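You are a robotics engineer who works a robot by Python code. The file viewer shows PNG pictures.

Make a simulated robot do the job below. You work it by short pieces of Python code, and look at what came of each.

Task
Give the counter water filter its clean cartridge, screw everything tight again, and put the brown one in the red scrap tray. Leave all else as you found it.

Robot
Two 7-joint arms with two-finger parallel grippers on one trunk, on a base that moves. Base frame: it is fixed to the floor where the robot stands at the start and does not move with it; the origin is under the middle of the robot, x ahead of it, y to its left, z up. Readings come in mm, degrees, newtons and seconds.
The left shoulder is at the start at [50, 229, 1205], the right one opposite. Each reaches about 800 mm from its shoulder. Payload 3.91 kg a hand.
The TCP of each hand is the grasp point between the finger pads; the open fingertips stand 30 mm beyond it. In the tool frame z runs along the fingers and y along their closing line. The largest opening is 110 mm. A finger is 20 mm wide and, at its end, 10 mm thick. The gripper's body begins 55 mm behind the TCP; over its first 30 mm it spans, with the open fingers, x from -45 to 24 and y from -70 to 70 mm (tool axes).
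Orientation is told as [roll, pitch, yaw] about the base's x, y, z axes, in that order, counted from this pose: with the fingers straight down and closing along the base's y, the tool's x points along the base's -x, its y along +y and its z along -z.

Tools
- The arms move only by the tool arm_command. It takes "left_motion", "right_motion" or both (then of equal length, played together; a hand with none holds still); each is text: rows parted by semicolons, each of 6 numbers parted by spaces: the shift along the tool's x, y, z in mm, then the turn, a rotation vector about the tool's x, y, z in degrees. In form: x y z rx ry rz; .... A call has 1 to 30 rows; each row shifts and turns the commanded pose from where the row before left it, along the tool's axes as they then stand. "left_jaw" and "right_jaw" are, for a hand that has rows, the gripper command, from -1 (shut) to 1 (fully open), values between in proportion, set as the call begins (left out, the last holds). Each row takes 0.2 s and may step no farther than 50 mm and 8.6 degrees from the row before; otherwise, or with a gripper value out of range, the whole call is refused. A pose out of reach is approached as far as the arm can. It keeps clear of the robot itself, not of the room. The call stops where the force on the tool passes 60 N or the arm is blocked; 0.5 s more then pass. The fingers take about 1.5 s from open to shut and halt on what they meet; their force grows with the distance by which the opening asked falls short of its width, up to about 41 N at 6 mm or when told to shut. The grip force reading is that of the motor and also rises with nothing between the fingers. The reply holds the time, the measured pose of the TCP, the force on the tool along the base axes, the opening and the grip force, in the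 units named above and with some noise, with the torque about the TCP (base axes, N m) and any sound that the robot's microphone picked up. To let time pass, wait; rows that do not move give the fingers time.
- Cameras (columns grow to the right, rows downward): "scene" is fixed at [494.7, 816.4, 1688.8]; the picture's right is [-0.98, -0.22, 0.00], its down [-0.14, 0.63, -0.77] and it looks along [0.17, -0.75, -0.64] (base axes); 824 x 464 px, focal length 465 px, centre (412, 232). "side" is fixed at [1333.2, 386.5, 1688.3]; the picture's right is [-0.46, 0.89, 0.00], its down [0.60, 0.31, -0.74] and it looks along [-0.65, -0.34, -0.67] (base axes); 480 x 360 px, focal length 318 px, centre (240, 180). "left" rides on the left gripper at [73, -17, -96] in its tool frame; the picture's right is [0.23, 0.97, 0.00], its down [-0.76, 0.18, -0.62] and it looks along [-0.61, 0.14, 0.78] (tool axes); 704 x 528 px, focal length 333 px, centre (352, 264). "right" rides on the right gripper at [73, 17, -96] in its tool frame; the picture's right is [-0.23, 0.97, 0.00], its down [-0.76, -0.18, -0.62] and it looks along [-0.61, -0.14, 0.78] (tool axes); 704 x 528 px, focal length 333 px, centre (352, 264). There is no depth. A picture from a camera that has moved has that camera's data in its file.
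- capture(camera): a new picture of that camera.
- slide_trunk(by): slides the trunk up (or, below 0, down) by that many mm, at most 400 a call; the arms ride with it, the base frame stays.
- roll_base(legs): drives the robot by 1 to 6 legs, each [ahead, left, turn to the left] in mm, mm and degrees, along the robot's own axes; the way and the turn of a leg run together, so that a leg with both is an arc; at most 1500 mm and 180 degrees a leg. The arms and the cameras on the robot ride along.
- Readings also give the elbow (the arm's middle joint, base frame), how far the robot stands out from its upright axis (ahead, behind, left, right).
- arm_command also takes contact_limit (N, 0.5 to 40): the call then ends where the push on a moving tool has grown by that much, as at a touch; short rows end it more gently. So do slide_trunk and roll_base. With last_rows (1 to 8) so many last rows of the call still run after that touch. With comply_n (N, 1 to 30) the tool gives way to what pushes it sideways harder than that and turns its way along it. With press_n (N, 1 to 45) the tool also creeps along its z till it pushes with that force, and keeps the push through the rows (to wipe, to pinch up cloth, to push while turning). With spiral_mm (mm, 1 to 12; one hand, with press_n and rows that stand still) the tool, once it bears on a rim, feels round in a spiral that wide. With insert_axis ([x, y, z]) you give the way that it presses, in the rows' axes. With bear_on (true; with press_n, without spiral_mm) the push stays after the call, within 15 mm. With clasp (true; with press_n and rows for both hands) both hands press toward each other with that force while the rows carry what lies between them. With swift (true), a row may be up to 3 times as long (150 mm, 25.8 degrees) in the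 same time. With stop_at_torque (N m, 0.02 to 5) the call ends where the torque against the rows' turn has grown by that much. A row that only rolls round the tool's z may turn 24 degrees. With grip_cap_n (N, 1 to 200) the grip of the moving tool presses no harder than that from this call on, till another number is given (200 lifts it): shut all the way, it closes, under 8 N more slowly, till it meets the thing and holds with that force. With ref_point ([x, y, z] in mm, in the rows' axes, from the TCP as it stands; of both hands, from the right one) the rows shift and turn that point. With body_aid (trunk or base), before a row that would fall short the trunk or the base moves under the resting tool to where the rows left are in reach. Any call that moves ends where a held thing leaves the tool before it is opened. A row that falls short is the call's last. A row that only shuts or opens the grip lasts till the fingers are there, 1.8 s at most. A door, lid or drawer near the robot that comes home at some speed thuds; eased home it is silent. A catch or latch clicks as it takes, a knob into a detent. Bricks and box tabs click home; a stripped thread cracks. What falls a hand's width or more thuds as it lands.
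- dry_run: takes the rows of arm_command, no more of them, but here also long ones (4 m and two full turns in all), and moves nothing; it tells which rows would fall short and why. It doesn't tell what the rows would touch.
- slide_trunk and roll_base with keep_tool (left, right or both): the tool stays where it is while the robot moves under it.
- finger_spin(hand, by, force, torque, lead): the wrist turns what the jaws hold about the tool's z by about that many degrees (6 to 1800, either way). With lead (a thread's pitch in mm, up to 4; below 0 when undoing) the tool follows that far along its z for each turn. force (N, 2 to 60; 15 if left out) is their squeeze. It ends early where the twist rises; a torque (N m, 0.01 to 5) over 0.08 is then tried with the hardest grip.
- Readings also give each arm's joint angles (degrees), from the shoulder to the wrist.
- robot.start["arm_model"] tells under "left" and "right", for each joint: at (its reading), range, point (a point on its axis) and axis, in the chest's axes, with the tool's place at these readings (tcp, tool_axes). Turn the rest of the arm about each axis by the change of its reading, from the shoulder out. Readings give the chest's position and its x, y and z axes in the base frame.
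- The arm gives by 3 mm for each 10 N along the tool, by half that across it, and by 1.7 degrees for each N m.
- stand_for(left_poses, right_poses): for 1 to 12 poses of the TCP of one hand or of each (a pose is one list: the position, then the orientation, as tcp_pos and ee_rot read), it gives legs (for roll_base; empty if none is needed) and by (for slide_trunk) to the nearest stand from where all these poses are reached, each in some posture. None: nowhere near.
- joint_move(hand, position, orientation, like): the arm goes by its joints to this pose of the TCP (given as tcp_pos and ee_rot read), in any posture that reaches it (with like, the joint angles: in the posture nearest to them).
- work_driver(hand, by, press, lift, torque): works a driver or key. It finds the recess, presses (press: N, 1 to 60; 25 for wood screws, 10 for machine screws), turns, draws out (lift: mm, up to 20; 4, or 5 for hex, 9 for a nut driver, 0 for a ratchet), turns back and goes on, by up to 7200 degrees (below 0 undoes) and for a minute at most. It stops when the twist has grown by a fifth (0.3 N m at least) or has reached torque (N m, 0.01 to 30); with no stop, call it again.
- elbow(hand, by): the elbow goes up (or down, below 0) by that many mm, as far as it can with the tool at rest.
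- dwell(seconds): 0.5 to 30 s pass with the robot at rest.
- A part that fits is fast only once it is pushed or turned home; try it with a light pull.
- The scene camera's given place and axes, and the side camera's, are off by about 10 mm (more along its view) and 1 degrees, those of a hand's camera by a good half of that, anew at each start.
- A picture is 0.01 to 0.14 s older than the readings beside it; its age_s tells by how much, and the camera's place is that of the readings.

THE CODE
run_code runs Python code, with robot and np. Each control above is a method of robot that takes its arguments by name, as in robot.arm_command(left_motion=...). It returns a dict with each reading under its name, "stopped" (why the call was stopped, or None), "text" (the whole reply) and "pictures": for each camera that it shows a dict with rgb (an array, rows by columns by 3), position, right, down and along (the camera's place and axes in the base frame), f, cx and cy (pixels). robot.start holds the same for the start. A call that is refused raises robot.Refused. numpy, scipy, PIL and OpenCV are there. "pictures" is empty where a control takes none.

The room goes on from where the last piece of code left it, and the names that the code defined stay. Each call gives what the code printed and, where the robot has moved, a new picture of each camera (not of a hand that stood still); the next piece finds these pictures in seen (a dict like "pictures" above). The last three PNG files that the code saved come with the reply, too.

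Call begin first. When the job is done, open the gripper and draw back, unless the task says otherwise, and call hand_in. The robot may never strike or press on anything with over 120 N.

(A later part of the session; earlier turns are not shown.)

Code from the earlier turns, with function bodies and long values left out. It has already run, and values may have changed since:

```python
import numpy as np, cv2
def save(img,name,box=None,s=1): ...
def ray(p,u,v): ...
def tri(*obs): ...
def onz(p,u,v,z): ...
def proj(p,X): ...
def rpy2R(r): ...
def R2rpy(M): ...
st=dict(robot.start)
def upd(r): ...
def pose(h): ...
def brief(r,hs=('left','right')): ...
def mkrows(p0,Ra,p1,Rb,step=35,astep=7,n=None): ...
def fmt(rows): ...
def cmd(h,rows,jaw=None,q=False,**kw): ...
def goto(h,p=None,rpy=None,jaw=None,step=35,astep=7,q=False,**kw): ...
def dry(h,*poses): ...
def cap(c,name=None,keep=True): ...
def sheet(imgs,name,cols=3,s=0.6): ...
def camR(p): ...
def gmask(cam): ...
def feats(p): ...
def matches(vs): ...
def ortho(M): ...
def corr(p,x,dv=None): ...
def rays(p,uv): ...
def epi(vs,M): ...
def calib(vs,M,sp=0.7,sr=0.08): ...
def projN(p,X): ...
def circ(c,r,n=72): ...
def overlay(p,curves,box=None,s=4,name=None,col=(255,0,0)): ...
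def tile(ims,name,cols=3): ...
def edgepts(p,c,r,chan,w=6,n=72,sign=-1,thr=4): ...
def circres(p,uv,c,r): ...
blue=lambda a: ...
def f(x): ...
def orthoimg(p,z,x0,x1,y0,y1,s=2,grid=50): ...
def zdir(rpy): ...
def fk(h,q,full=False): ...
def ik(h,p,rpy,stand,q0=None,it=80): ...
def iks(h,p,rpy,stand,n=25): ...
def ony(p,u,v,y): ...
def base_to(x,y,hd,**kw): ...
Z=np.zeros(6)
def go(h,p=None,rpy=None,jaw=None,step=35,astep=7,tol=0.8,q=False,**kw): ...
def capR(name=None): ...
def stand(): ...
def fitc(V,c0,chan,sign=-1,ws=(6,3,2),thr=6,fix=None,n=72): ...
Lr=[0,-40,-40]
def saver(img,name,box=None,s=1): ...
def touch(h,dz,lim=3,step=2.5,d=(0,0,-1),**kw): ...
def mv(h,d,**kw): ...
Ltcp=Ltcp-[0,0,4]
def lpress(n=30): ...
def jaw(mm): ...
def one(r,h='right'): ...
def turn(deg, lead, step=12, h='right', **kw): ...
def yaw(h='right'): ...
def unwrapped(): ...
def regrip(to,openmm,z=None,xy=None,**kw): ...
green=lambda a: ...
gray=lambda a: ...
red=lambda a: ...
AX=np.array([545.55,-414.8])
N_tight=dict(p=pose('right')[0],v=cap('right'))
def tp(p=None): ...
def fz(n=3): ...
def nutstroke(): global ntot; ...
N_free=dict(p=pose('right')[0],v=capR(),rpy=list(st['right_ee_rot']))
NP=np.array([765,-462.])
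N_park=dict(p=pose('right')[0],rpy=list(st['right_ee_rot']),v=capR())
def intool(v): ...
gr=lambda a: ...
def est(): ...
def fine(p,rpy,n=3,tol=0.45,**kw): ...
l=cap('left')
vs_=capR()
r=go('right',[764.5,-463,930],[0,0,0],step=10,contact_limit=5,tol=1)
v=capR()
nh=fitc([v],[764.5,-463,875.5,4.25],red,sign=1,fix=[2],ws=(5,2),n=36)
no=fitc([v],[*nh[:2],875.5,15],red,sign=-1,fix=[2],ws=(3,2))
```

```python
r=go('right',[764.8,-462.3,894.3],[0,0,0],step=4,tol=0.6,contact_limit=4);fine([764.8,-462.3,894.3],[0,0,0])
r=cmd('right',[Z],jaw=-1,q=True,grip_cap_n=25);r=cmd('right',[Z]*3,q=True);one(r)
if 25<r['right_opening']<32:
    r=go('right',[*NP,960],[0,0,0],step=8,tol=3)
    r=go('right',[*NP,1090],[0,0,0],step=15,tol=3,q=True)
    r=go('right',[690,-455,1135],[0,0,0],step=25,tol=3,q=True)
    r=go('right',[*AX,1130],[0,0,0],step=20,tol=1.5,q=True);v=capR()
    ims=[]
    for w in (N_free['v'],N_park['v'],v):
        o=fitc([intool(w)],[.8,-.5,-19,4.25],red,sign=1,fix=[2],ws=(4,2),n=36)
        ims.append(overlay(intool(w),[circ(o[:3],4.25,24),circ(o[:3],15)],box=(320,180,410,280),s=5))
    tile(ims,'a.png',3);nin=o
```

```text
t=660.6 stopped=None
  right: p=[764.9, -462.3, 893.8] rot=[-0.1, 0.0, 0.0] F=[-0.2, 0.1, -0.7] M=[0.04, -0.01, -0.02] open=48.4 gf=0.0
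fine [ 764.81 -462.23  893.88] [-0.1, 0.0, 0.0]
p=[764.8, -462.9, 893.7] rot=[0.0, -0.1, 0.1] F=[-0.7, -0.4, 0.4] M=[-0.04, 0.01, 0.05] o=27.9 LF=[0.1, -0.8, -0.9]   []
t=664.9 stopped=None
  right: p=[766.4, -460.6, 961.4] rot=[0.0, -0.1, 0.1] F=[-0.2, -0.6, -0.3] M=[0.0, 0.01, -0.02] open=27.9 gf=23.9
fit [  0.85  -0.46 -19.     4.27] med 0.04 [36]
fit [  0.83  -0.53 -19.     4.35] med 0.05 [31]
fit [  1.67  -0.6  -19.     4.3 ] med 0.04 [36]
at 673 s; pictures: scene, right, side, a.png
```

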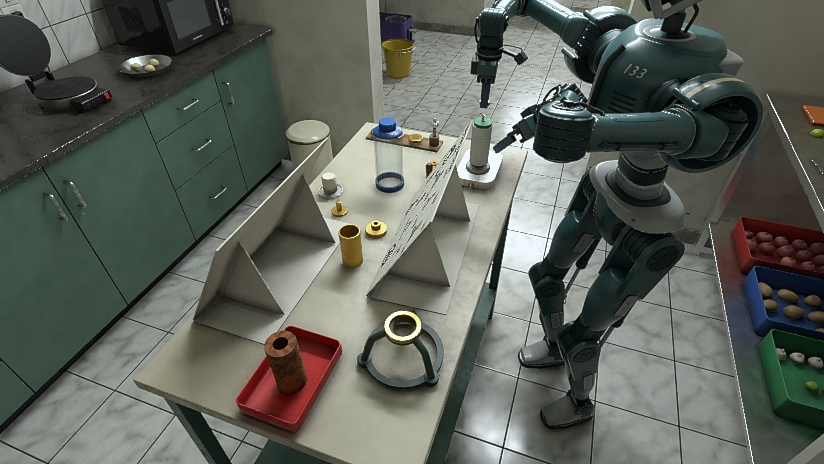

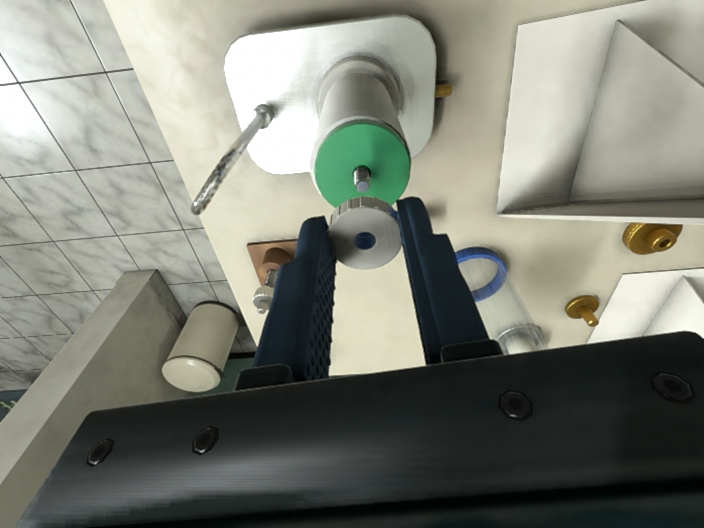

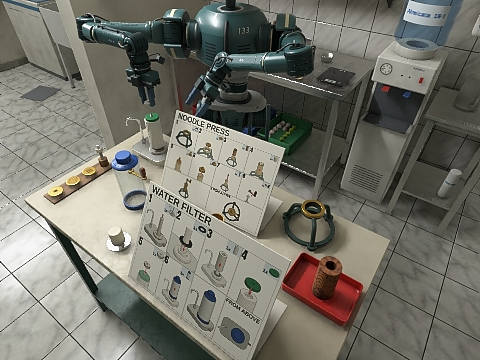

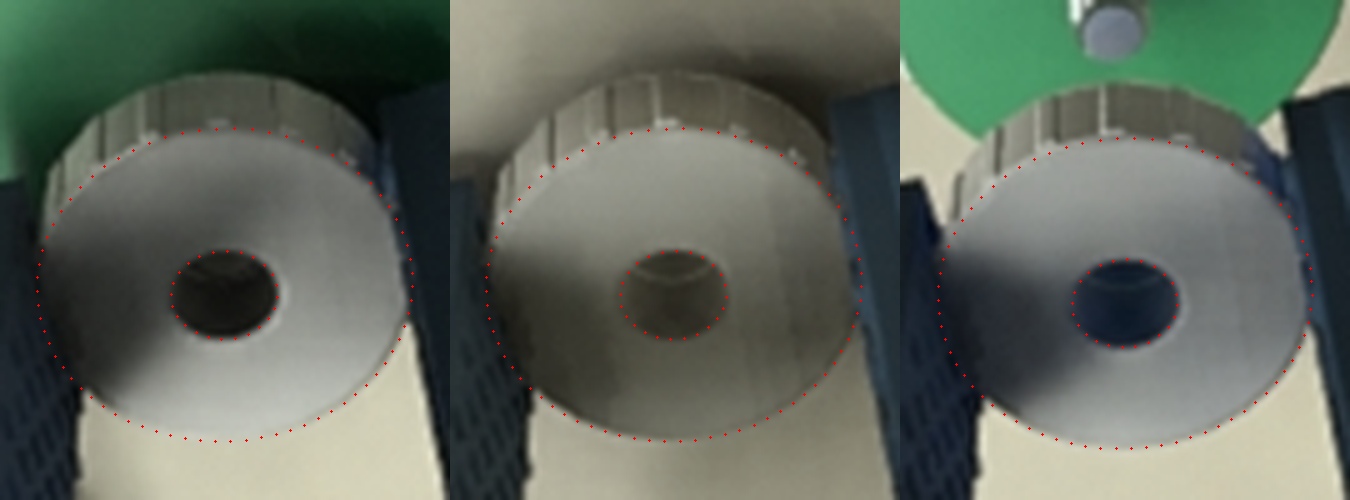

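```python
T=AX+[-1.1,0.4]
r=go('right',[*T,1112],[0,0,0],step=6,tol=1.5,contact_limit=3);fine([*T,1112],[0,0,0])
r=go('right',[*T,1099],[0,0,0],step=3,tol=1.5,contact_limit=3);fine([*T,1099],[0,0,0])
l=cap('left');saver(l['rgb'],'a.png',(225,230,305,310),12)
v=capR();save(v['rgb'],'b.png',(290,130,440,280),6)
```

```text
t=674.9 stopped=None
  right: p=[544.1, -413.8, 1111.0] rot=[0.1, -0.1, 0.3] F=[0.5, -0.2, 0.1] M=[-0.03, 0.01, 0.0] open=27.9 gf=23.7
fine [ 544.19 -414.55 1111.69] [0.1, -0.1, 0.3]
t=678.0 stopped=None
  right: p=[543.6, -413.9, 1100.7] rot=[0.0, -0.1, 0.2] F=[-0.1, -1.2, -0.3] M=[-0.01, 0.0, 0.02] open=27.9 gf=23.4
fine [ 544.39 -414.1  1098.23] [0.0, -0.1, 0.2]
at 679 s; pictures: scene, right, side, a.png, b.png
```

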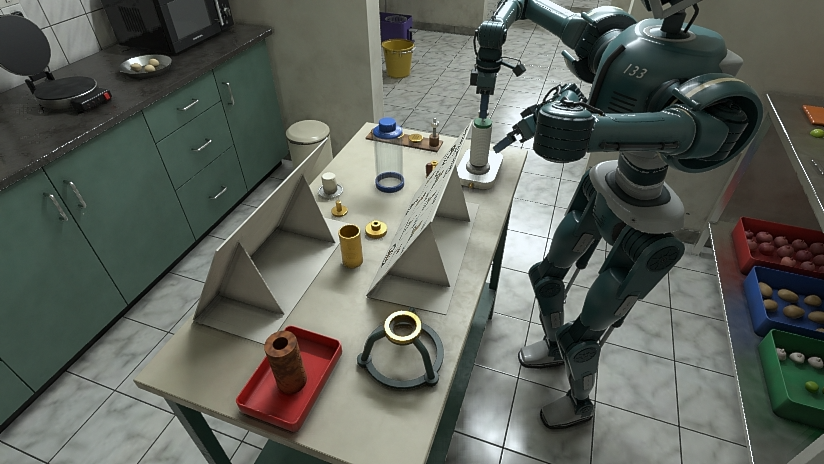

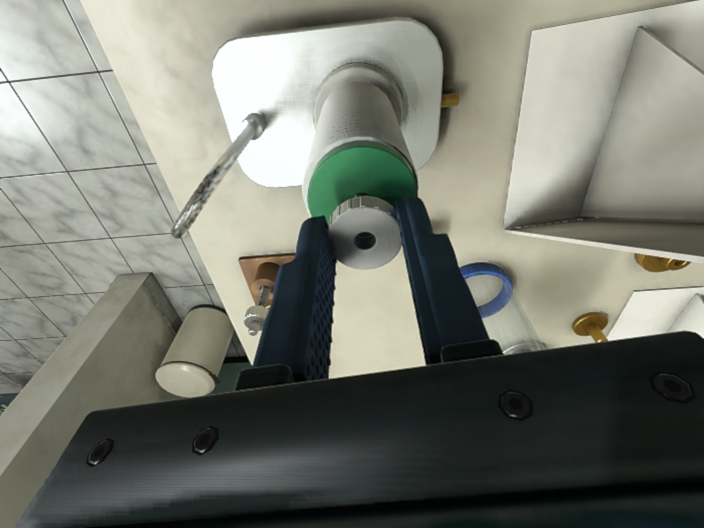

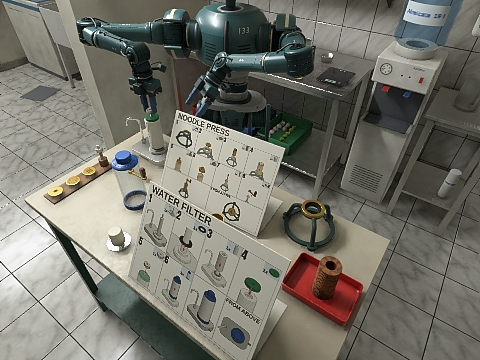

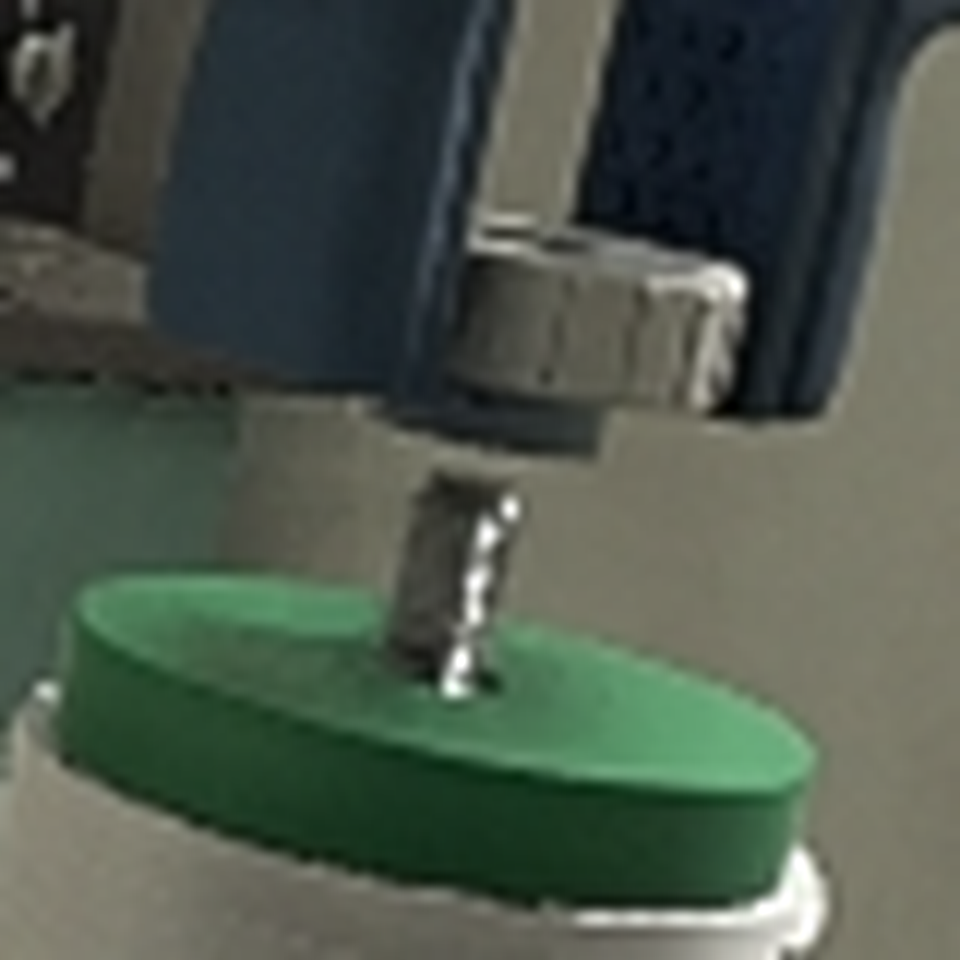

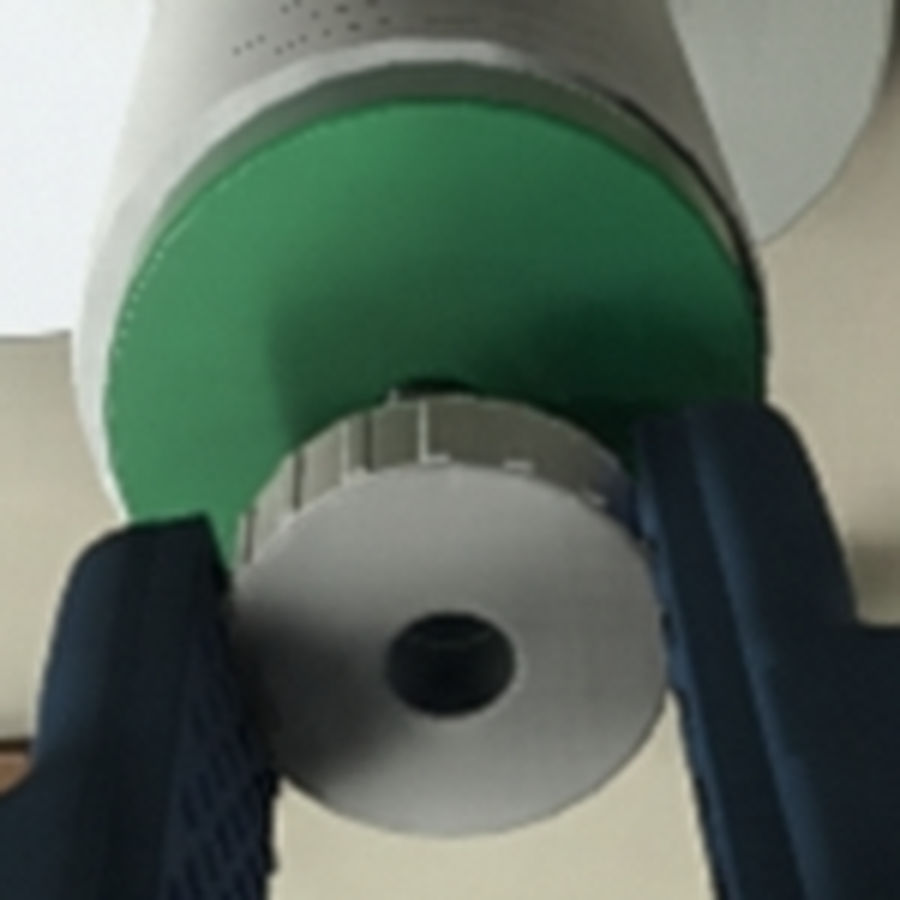

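```python
r=cmd('right',[np.r_[pose('right')[1].T@np.array([0.6,0.2,0]),0,0,0],Z,Z],q=True)
r=touch('right',16,3.5,0.6)
print(est());l=cap('left');saver(l['rgb'],'a.png',(225,220,305,300),12);
```

```text
t=682.0 stopped=stopped in row 10 (right hand): the force on the tool changed by as much as was asked; the commanded pose now lies on the row's line, as far along as the tool got
  right: p=[545.5, -414.4, 1093.4] rot=[0.0, -0.1, 0.2] F=[-0.1, -0.3, -0.5] M=[-0.04, 0.02, 0.02] open=27.9 gf=23.0
[ 545.54439095 -414.50141784 1093.61073267]
at 682 s; pictures: scene, right, side, a.png
```

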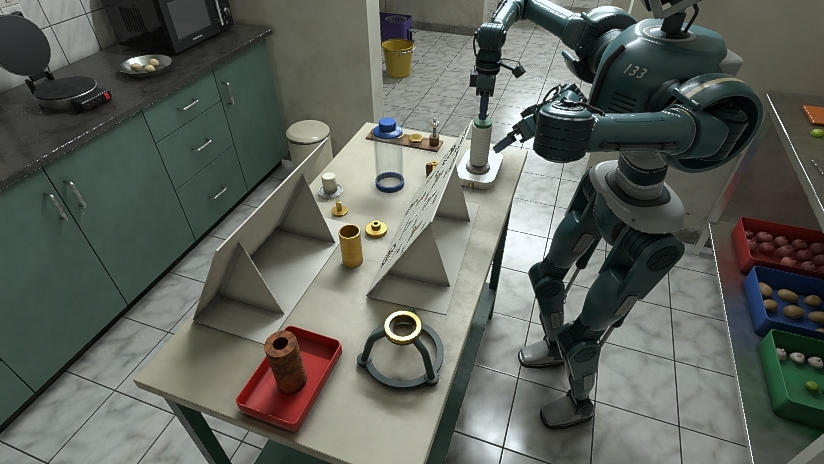

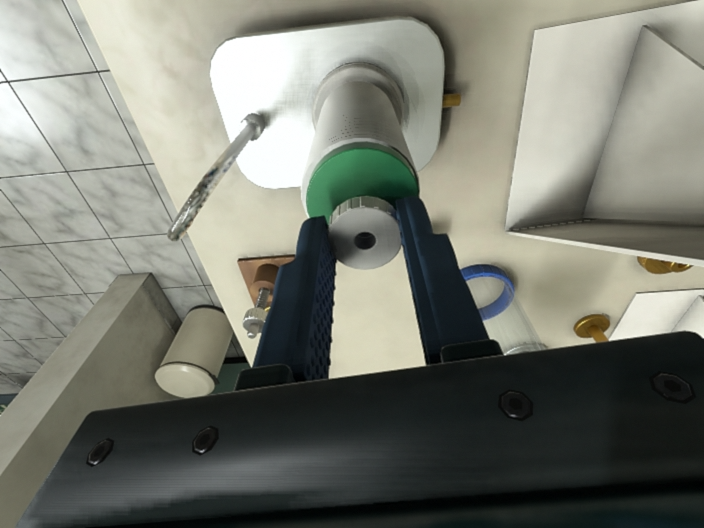

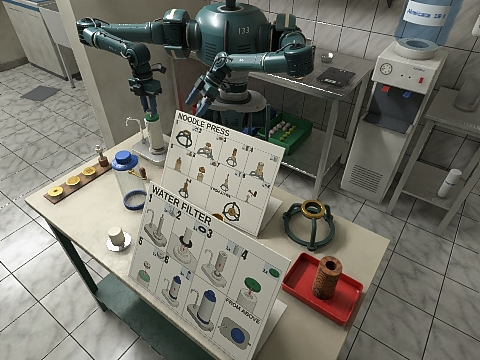

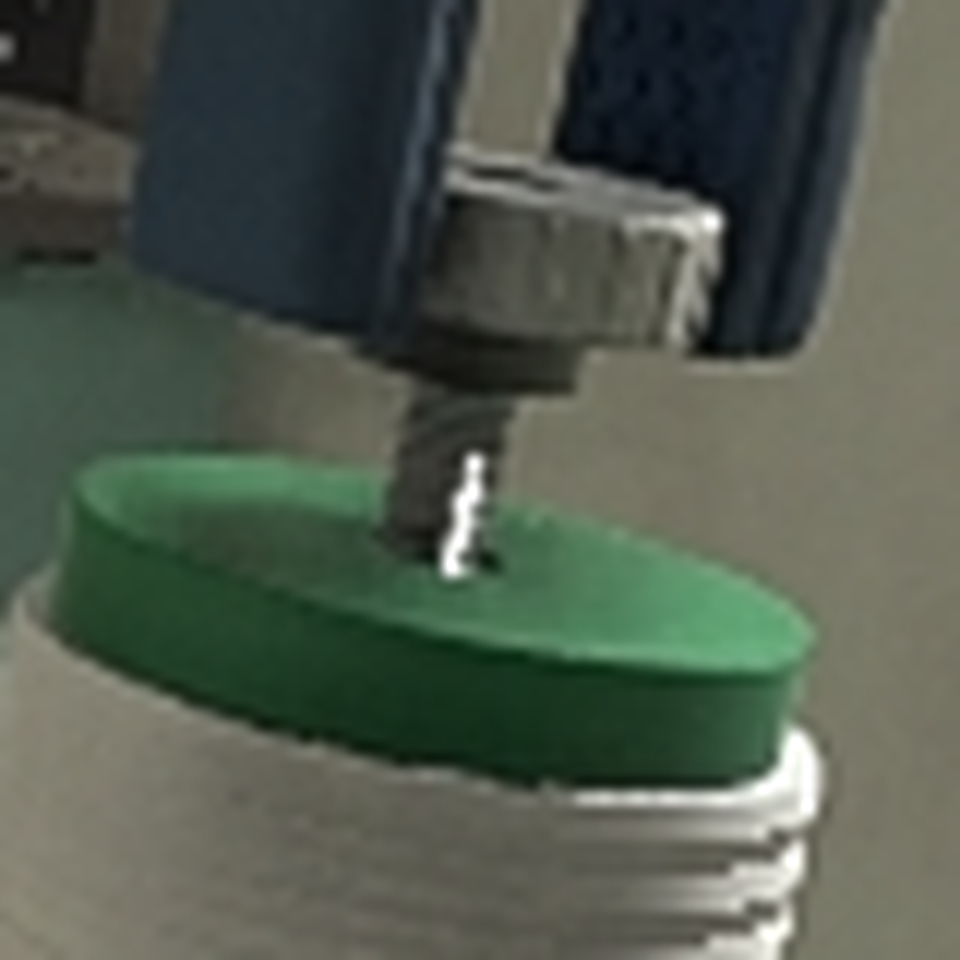

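```python
def nudge(d,n=3):
    r=cmd('right',[np.r_[pose('right')[1].T@np.array(d,float),0,0,0]]+[Z]*n,q=True)
    print(r['right_tcp_pos'],'meanF',r.get('right_mean force'),'M',r['right_moment'],r['stopped'] or '');return r
r=nudge([-0.7,0,0])
for i in range(12):
    r=nudge([0,0,-0.8])
    if r['right_mean force'][2]>4 or np.hypot(*r['right_mean force'][:2])>5: break
print(est());l=cap('left');saver(l['rgb'],'a.png',(225,220,305,300),12);
```

```text
[544.6, -413.8, 1094.4] meanF [1.28, -0.25, 0.15] M [0.03, 0.0, 0.03] 
[544.5, -413.8, 1094.4] meanF [1.52, -0.17, -0.4] M [-0.01, -0.08, -0.02] 
[545.1, -414.2, 1092.1] meanF [0.66, -0.12, -0.1] M [0.01, 0.0, 0.01] 
[545.1, -415.7, 1092.3] meanF [0.09, 0.27, 0.16] M [-0.03, -0.01, -0.01] 
[545.1, -415.8, 1092.3] meanF [-0.04, -0.36, 0.0] M [-0.02, 0.02, -0.01] 
[544.9, -414.1, 1090.4] meanF [0.67, -1.07, 0.48] M [-0.05, -0.01, 0.02] 
[544.9, -414.1, 1090.4] meanF [1.2, -2.2, 0.39] M [-0.11, -0.04, -0.02] 
[545.3, -414.7, 1088.9] meanF [0.02, -0.26, 0.19] M [0.01, -0.03, -0.04] 
[544.4, -415.2, 1087.5] meanF [0.59, 0.03, 0.1] M [-0.04, -0.04, -0.01] 
[544.7, -415.1, 1087.5] meanF [0.45, -0.17, -0.17] M [0.01, 0.0, 0.0] 
[545.4, -415.5, 1087.4] meanF [-0.68, -0.32, -0.09] M [-0.07, -0.01, 0.0] 
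[543.8, -414.7, 1086.0] meanF [-1.33, 0.07, -1.64] M [-0.01, -0.02, -0.03] 
[543.7, -414.7, 1086.0] meanF [0.14, -2.8, -0.03] M [-0.1, -0.01, -0.01] 
[ 544.31562247 -415.1537652  1086.04956064]
at 694 s; pictures: scene, right, side, a.png
```

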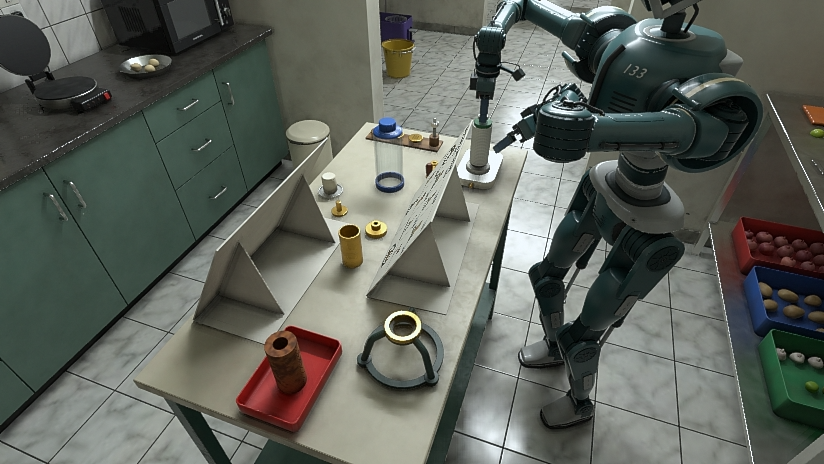

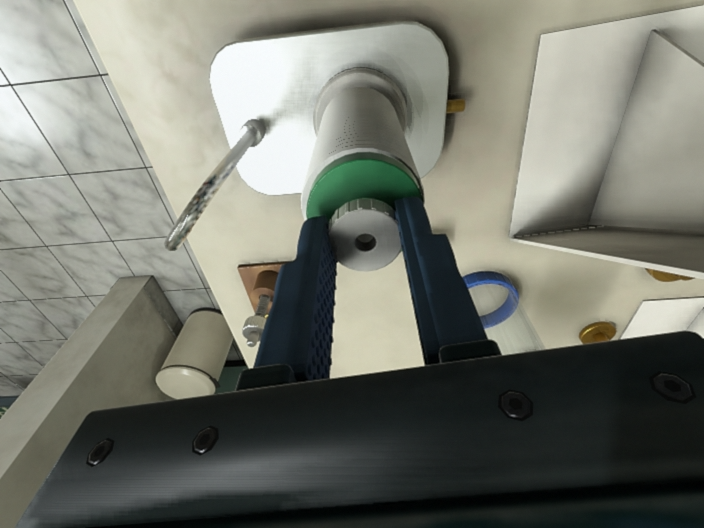

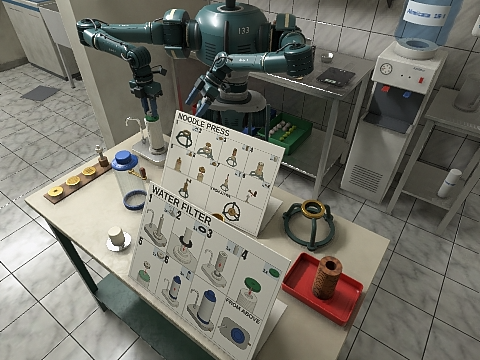

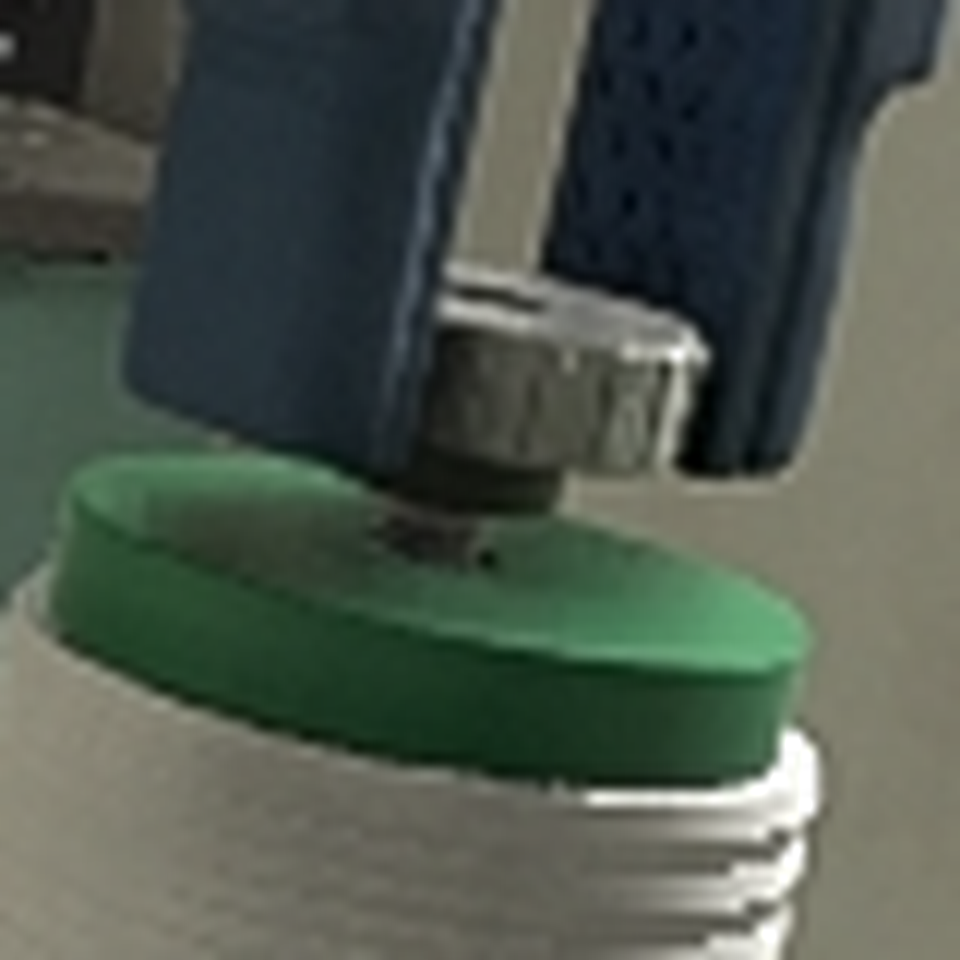

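```python
for i in range(4):
    r=nudge([0,0,-0.6])
    if r['right_mean force'][2]>2: break
zrest=est()[2];print('rest',zrest)
r=cmd('right',[Z],jaw=jaw(46),q=True)
r=go('right',[*AX,1112],[0,0,0],step=6,contact_limit=4,tol=1.5)
l=cap('left');saver(l['rgb'],'a.png',(225,220,305,300),12)
r=go('left',[440,-270,1010],Lr,jaw=-1,step=15,tol=3,q=True)
r=go('left',Ltcp+[-10,8,30],Lr,step=15,tol=3,q=True)
r=go('left',[495.6,-354.3,926],Lr,step=6,tol=1)
r=touch('left',14,3,1.0)
if r['stopped']: r=lpress(30)
```

```text
[543.7, -414.7, 1086.0] meanF [-0.18, -3.27, 2.4] M [-0.05, 0.02, -0.01] 
rest 1086.0617855910848
t=697.3 stopped=None
  right: p=[545.8, -413.4, 1112.0] rot=[0.1, -0.1, 0.0] F=[-0.9, 0.6, 0.0] M=[0.02, -0.01, 0.0] open=46.1 gf=0.1
t=703.7 stopped=None
  left: p=[496.8, -353.5, 923.7] rot=[-0.4, -40.1, -39.8] F=[0.3, 0.3, 0.4] M=[-0.03, -0.01, 0.01] open=0.1 gf=31.1
t=706.2 stopped=stopped in row 10 (left hand): the force on the tool changed by as much as was asked; the commanded pose now lies on the row's line, as far along as the tool got
  left: p=[496.3, -354.2, 918.9] rot=[-0.4, -40.1, -39.8] F=[0.0, 0.3, 0.8] M=[-0.01, 0.03, 0.0] open=0.1 gf=30.4
t=708.0 stopped=None
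  left: p=[495.8, -353.9, 918.5] rot=[-0.3, -41.4, -40.1] F=[-4.1, 6.6, 29.1] M=[-0.09, -0.14, 0.05] open=0.1 gf=30.5
at 708 s; pictures: scene, right, left, side, a.png
```

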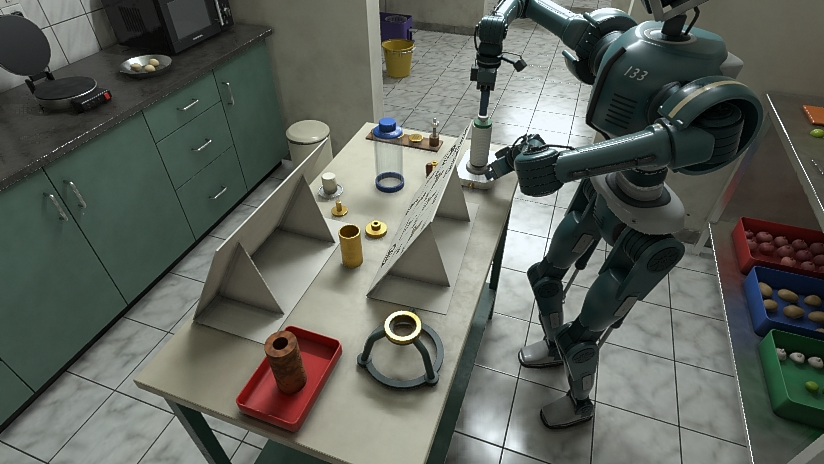

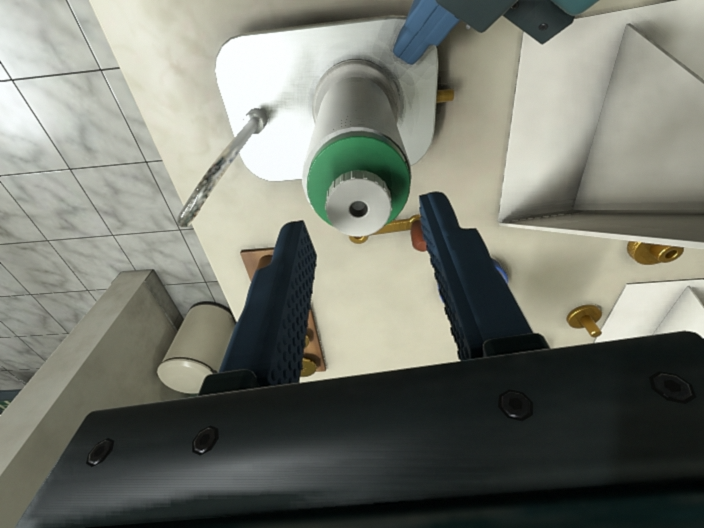

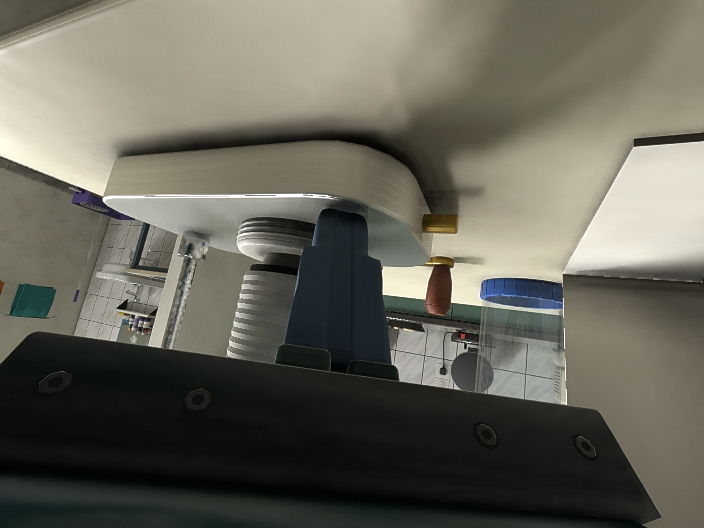

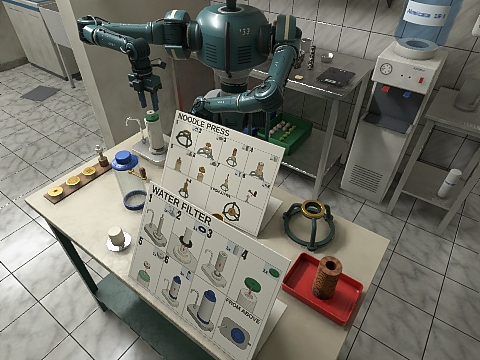

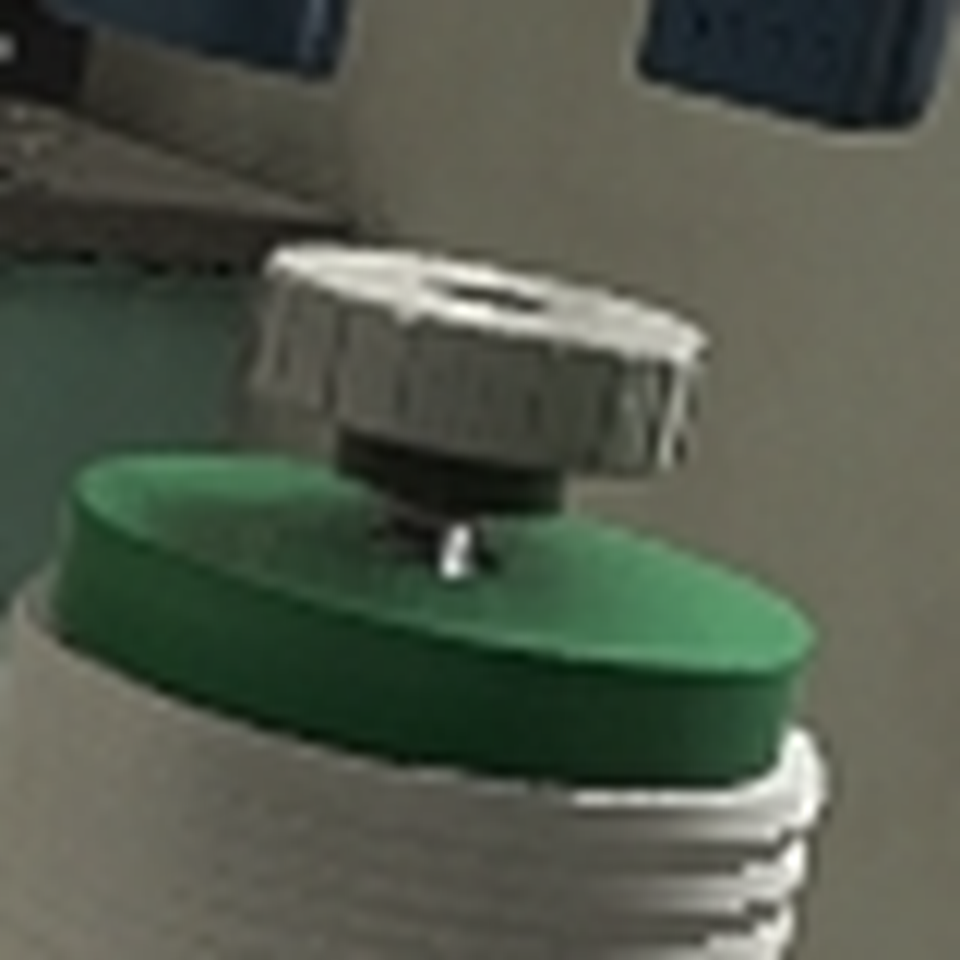

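```python
r=go('right',[*AX,1104],[0,0,0],tol=1.5,q=True)
d=220-unwrapped();r=cmd('right',[[0,0,0,0,0,-d/13]]*13+[Z],q=True);one(r)
r=go('right',[*AX,1086.5],[0,0,220],step=4,tol=0.6,contact_limit=4)
r=cmd('right',[Z],jaw=-1,q=True,grip_cap_n=30);r=cmd('right',[Z]*2,q=True);one(r)
non=0
def onstroke(n=5,deg=58,lead=1.25,tl=0.1):
    global non
    y0=unwrapped()
    for k in range(3):
        if fz()>1.5: break
        mv('right',[0,0,-.7],q=True)
    for i in range(n):
        r=turn(-deg,lead,step=10,stop_at_torque=tl)
        if r['stopped'] or np.linalg.norm(r['right_wrist_force'])>14 or abs(r['right_moment'][2])>tl+.04: break
    non+=y0-unwrapped();print('on',non);return r
r=onstroke()
# light pull: has the thread taken?
z0=est()[2];r=nudge([0,0,1.5]);r=nudge([0,0,1.2]);print(est()[2]-z0);r=nudge([0,0,-1.7])
```

```text
p=[546.0, -415.5, 1104.0] rot=[-0.1, 0.2, -140.1] F=[0.2, -0.4, -0.4] M=[-0.02, -0.02, 0.02] o=46.1 LF=[-2.9, 7.1, 28.3]   []
t=715.1 stopped=None
  right: p=[545.5, -414.7, 1086.5] rot=[-0.2, 0.0, -140.1] F=[1.2, 0.3, -0.2] M=[0.0, -0.02, 0.03] open=46.1 gf=0.0
p=[545.6, -415.2, 1086.1] rot=[0.2, 0.1, -140.0] F=[-1.7, -0.2, 0.9] M=[0.01, 0.08, 0.04] o=26.9 LF=[-4.0, 5.3, 29.1]   []
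p=[545.4, -415.4, 1084.3] rot=[0.0, -0.2, 161.9] F=[-1.5, -1.1, 2.3] M=[-0.16, 0.03, 0.01] o=26.8 LF=[-3.9, 4.9, 28.1]   []
p=[544.9, -415.9, 1084.1] rot=[0.4, 0.2, 104.1] F=[-1.1, -3.9, 3.0] M=[-0.01, 0.09, 0.04] o=26.8 LF=[-3.1, 5.0, 29.6]   []
p=[545.4, -414.1, 1084.4] rot=[0.1, 0.2, 45.8] F=[-3.8, -1.4, 0.6] M=[0.02, 0.16, 0.01] o=26.8 LF=[-3.0, 4.1, 28.6]   []
p=[544.8, -414.6, 1085.7] rot=[0.3, 0.3, -12.0] F=[-2.8, -1.2, -0.7] M=[0.11, -0.1, 0.04] o=26.8 LF=[-2.6, 4.9, 29.0]   []
p=[545.1, -414.1, 1085.5] rot=[0.2, 0.2, -70.2] F=[-1.6, 1.8, 0.2] M=[-0.08, 0.08, 0.01] o=26.8 LF=[-2.9, 5.8, 30.6]   []
on 290.2
[545.1, -414.1, 1085.5] meanF [-2.33, 2.45, -2.41] M [0.06, 0.01, -0.04] 
[545.1, -414.1, 1085.6] meanF [-2.22, 3.12, -5.21] M [0.03, -0.06, -0.06] 
0.10531792207484614
[545.1, -414.1, 1085.6] meanF [-4.66, 2.15, -0.02] M [-0.01, -0.17, -0.02]
at 729 s; pictures: scene, right, side
```

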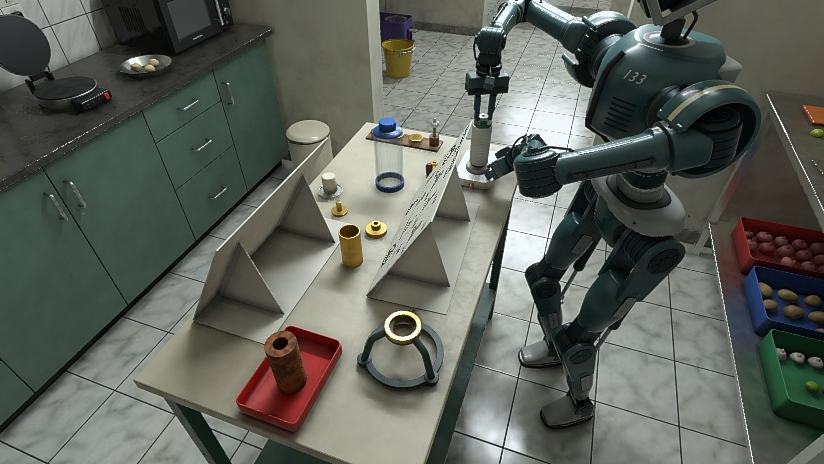

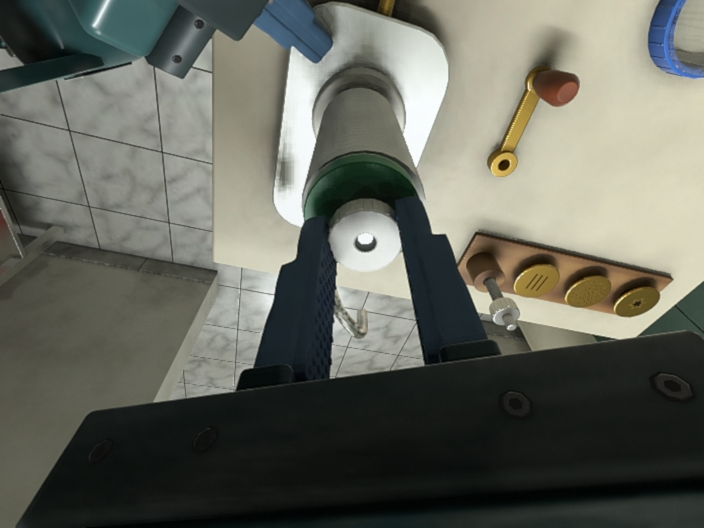

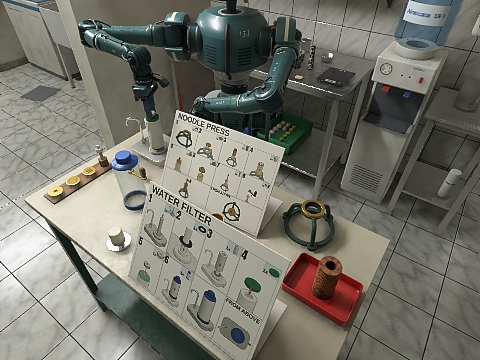

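```python
for s_ in range(3):
    r=regrip(220,42,1086.8-non/360*1.25)
    r=onstroke()
    if r['stopped']: break
v=capR();save(v['rgb'],'a.png',(290,140,440,290),5)
```

```text
p=[544.7, -414.8, 1086.8] rot=[-0.1, -0.3, -140.1] F=[-0.1, -3.9, 0.4] M=[0.11, 0.14, -0.04] o=29.1 LF=[-3.5, 6.4, 29.3]   []
p=[544.8, -415.0, 1086.5] rot=[0.0, -0.3, 161.7] F=[-2.4, -4.5, 0.0] M=[-0.02, 0.03, 0.04] o=29.1 LF=[-3.9, 7.3, 31.0]   []
p=[544.7, -415.0, 1086.3] rot=[0.0, -0.2, 103.6] F=[-2.0, -3.8, 1.0] M=[-0.01, -0.14, 0.0] o=29.0 LF=[-3.7, 6.4, 31.9]   []
p=[544.5, -414.7, 1084.7] rot=[-0.1, 0.1, 45.8] F=[-1.1, -3.3, 1.1] M=[-0.14, 0.01, 0.02] o=29.0 LF=[-4.0, 6.5, 31.2]   []
p=[544.6, -414.7, 1084.5] rot=[-0.1, 0.2, -12.0] F=[-1.3, -2.7, 0.4] M=[-0.06, 0.0, 0.07] o=29.0 LF=[-3.7, 6.3, 32.8]   []
p=[544.6, -414.6, 1084.3] rot=[-0.2, -0.2, -70.4] F=[-1.0, -3.3, -0.8] M=[-0.08, 0.02, 0.02] o=29.0 LF=[-4.4, 6.4, 31.5]   []
on 580.5
p=[545.2, -413.0, 1085.4] rot=[0.0, 0.3, -140.0] F=[2.0, -0.7, 0.3] M=[0.12, 0.02, 0.0] o=27.8 LF=[-3.4, 6.4, 30.2]   []
p=[546.9, -415.7, 1085.0] rot=[-0.1, 0.5, 161.8] F=[2.0, -3.1, 3.2] M=[-0.08, 0.01, 0.05] o=27.7 LF=[-4.2, 5.5, 29.4]   []
p=[544.8, -415.7, 1083.9] rot=[-0.1, 0.0, 104.0] F=[0.3, -3.3, 0.5] M=[-0.16, 0.06, 0.01] o=27.3 LF=[-2.6, 6.1, 29.8]   []
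p=[544.3, -415.5, 1083.7] rot=[-0.1, 0.2, 45.8] F=[-2.2, -3.1, 0.9] M=[-0.17, -0.07, 0.03] o=27.3 LF=[-3.2, 5.5, 29.9]   []
p=[544.0, -415.3, 1084.9] rot=[-0.2, -0.1, -12.2] F=[-2.2, -4.5, 6.5] M=[-0.06, 0.17, 0.03] o=27.3 LF=[-3.5, 5.7, 30.8]   []
p=[544.4, -415.0, 1084.7] rot=[0.0, 0.1, -70.2] F=[-2.1, -4.0, 8.2] M=[0.01, 0.14, 0.05] o=27.3 LF=[-2.9, 6.3, 31.3]   []
on 870.7
p=[545.6, -414.9, 1081.5] rot=[-0.1, -0.2, -140.4] F=[-2.5, -2.0, -0.9] M=[0.01, 0.08, 0.03] o=28.6 LF=[-3.2, 5.4, 29.5]   []
p=[545.6, -415.0, 1081.3] rot=[-0.1, -0.1, 161.6] F=[-3.2, -1.0, 1.9] M=[0.01, 0.11, 0.03] o=28.6 LF=[-2.9, 6.3, 29.8]   []
p=[545.6, -414.9, 1081.1] rot=[0.2, 0.1, 103.9] F=[-3.2, -0.8, 0.4] M=[0.05, -0.14, 0.04] o=28.6 LF=[-1.9, 5.5, 29.3]   []
p=[545.8, -415.6, 1079.8] rot=[0.2, 0.2, 45.8] F=[-3.8, -1.0, -0.3] M=[0.01, 0.05, 0.04] o=28.6 LF=[-2.6, 5.5, 27.9]   []
p=[545.8, -415.5, 1079.5] rot=[-0.1, 0.3, -12.3] F=[-2.7, -1.8, 5.0] M=[0.01, 0.1, 0.02] o=28.6 LF=[-0.5, 5.7, 32.2]   []
p=[545.8, -415.6, 1079.3] rot=[-0.2, 0.2, -70.4] F=[-2.8, -0.8, 4.2] M=[0.01, 0.11, -0.01] o=28.6 LF=[-1.5, 5.2, 28.1]   []
on 1160.7
at 787 s; pictures: scene, right, side, a.png
```

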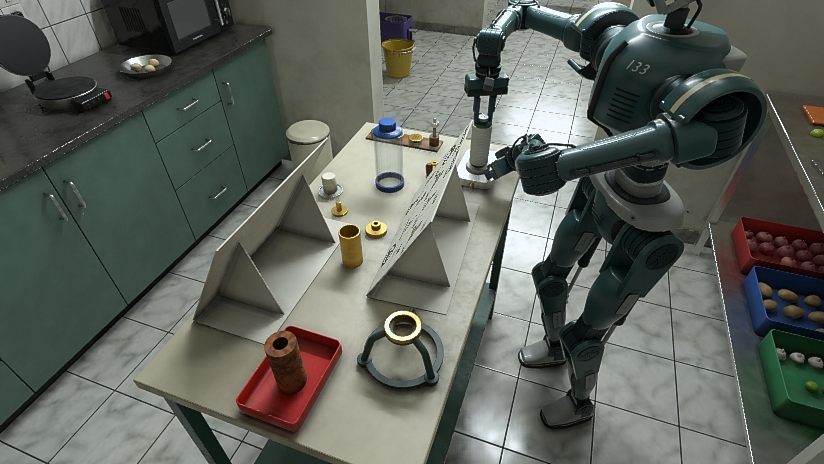

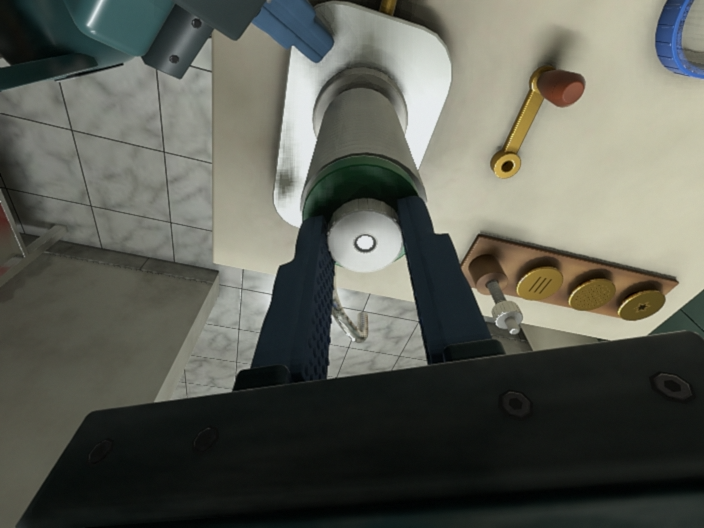

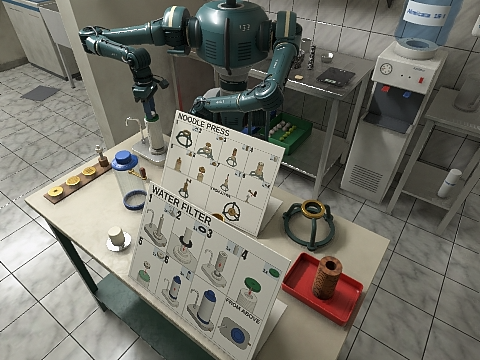

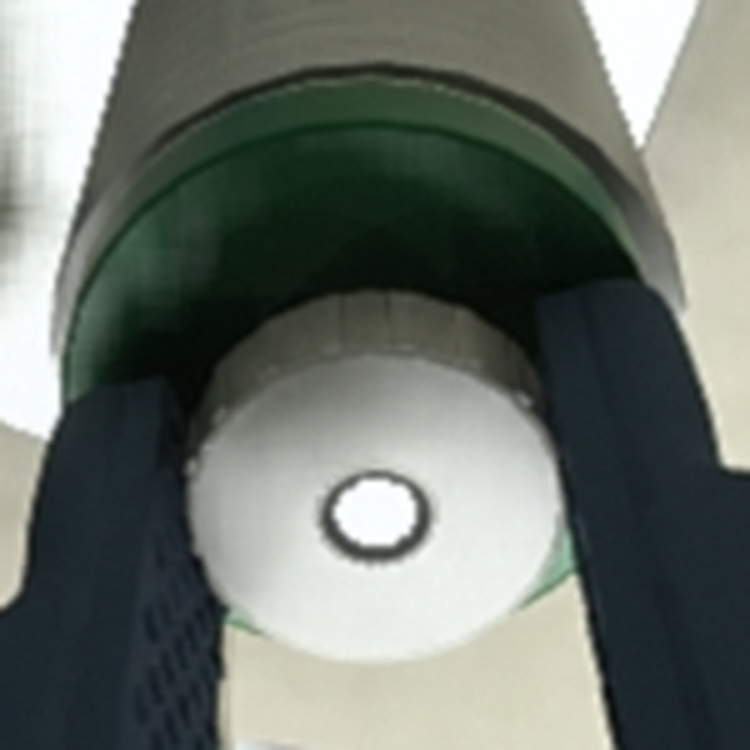

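```python
r=regrip(220,42,1083.5);print(est())
def tq(n=4):
    ms=[];
    for i in range(n):
        r=cmd('right',[Z],q=True);ms.append(r['right_moment'][2])
    return float(np.mean(ms))
y0=unwrapped();log=[]
for i in range(20):
    a=non+y0-unwrapped()
    stp=30 if a<1290 else 12
    r=cmd('right',[[0,0,1.25*stp/3/360,0,0,stp/3]]*3+[Z],q=True,stop_at_torque=0.15)
    m=tq(3);a=non+y0-unwrapped();log.append((a,m))
    print(round(a,1),round(m,3),st['right_tcp_pos'],st['right_wrist_force'],st['right_opening'],r['stopped'] or '')
    if r['stopped'] or m>0.19 or unwrapped()<-68: break
non=a;print(r['text'][-300:])
```

```text
p=[546.0, -415.5, 1083.0] rot=[0.0, 0.2, -139.9] F=[1.7, 0.1, -0.3] M=[0.05, -0.04, 0.0] o=28.0 LF=[-2.4, 5.7, 29.6]   []
[ 546.27323714 -414.63123581 1083.09401649]
1190.7 -0.007 [546.1, -415.8, 1082.9] [1.7, -0.7, -0.2] 27.9 
1220.8 -0.003 [546.0, -415.9, 1082.9] [2.0, -2.5, 0.0] 27.4 
1250.6 0.013 [545.6, -415.8, 1082.7] [-2.3, -0.5, 0.8] 27.4 
1280.7 0.027 [545.6, -415.7, 1082.6] [-2.8, -0.8, -0.8] 27.4 
1310.6 0.02 [545.7, -415.7, 1082.5] [-2.3, -0.1, 0.1] 27.4 
1322.5 0.067 [545.8, -415.8, 1082.5] [-1.8, 0.5, -0.6] 27.4 
1334.4 0.06 [545.9, -415.9, 1082.5] [-3.2, 0.3, -4.7] 27.4 
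1346.5 0.067 [544.9, -415.8, 1083.2] [0.5, 1.6, -5.9] 27.3 
1358.8 0.047 [544.9, -415.8, 1083.2] [-3.0, 0.1, -5.4] 27.4 
1370.8 0.053 [544.8, -415.7, 1083.2] [-2.4, -3.3, -3.0] 27.3 
1382.5 0.063 [544.8, -415.7, 1083.2] [-3.0, -3.1, -2.6] 27.3 
1394.6 0.027 [544.9, -415.6, 1083.2] [1.1, -3.8, -1.7] 27.3 
1402.6 -0.027 [544.9, -415.6, 1083.2] [1.5, 0.7, 0.6] 27.3 stopped in row 3 (right hand): the torque grew by the amount asked; the commanded pose is now the measured one
8]
stands out: [400.0, 295.0, 295.0, 582.0]
chest position: [148.0, -275.2, 1284.1]
chest axes: [[0.9349, 0.3548, 0.0014], [-0.3548, 0.9349, -0.0016], [-0.0019, 0.001, 1.0]]
stops so far: 1
stopped in row 3 (right hand): the torque grew by the amount asked; the commanded pose is now the measured one
at 825 s; pictures: scene, right, side
```

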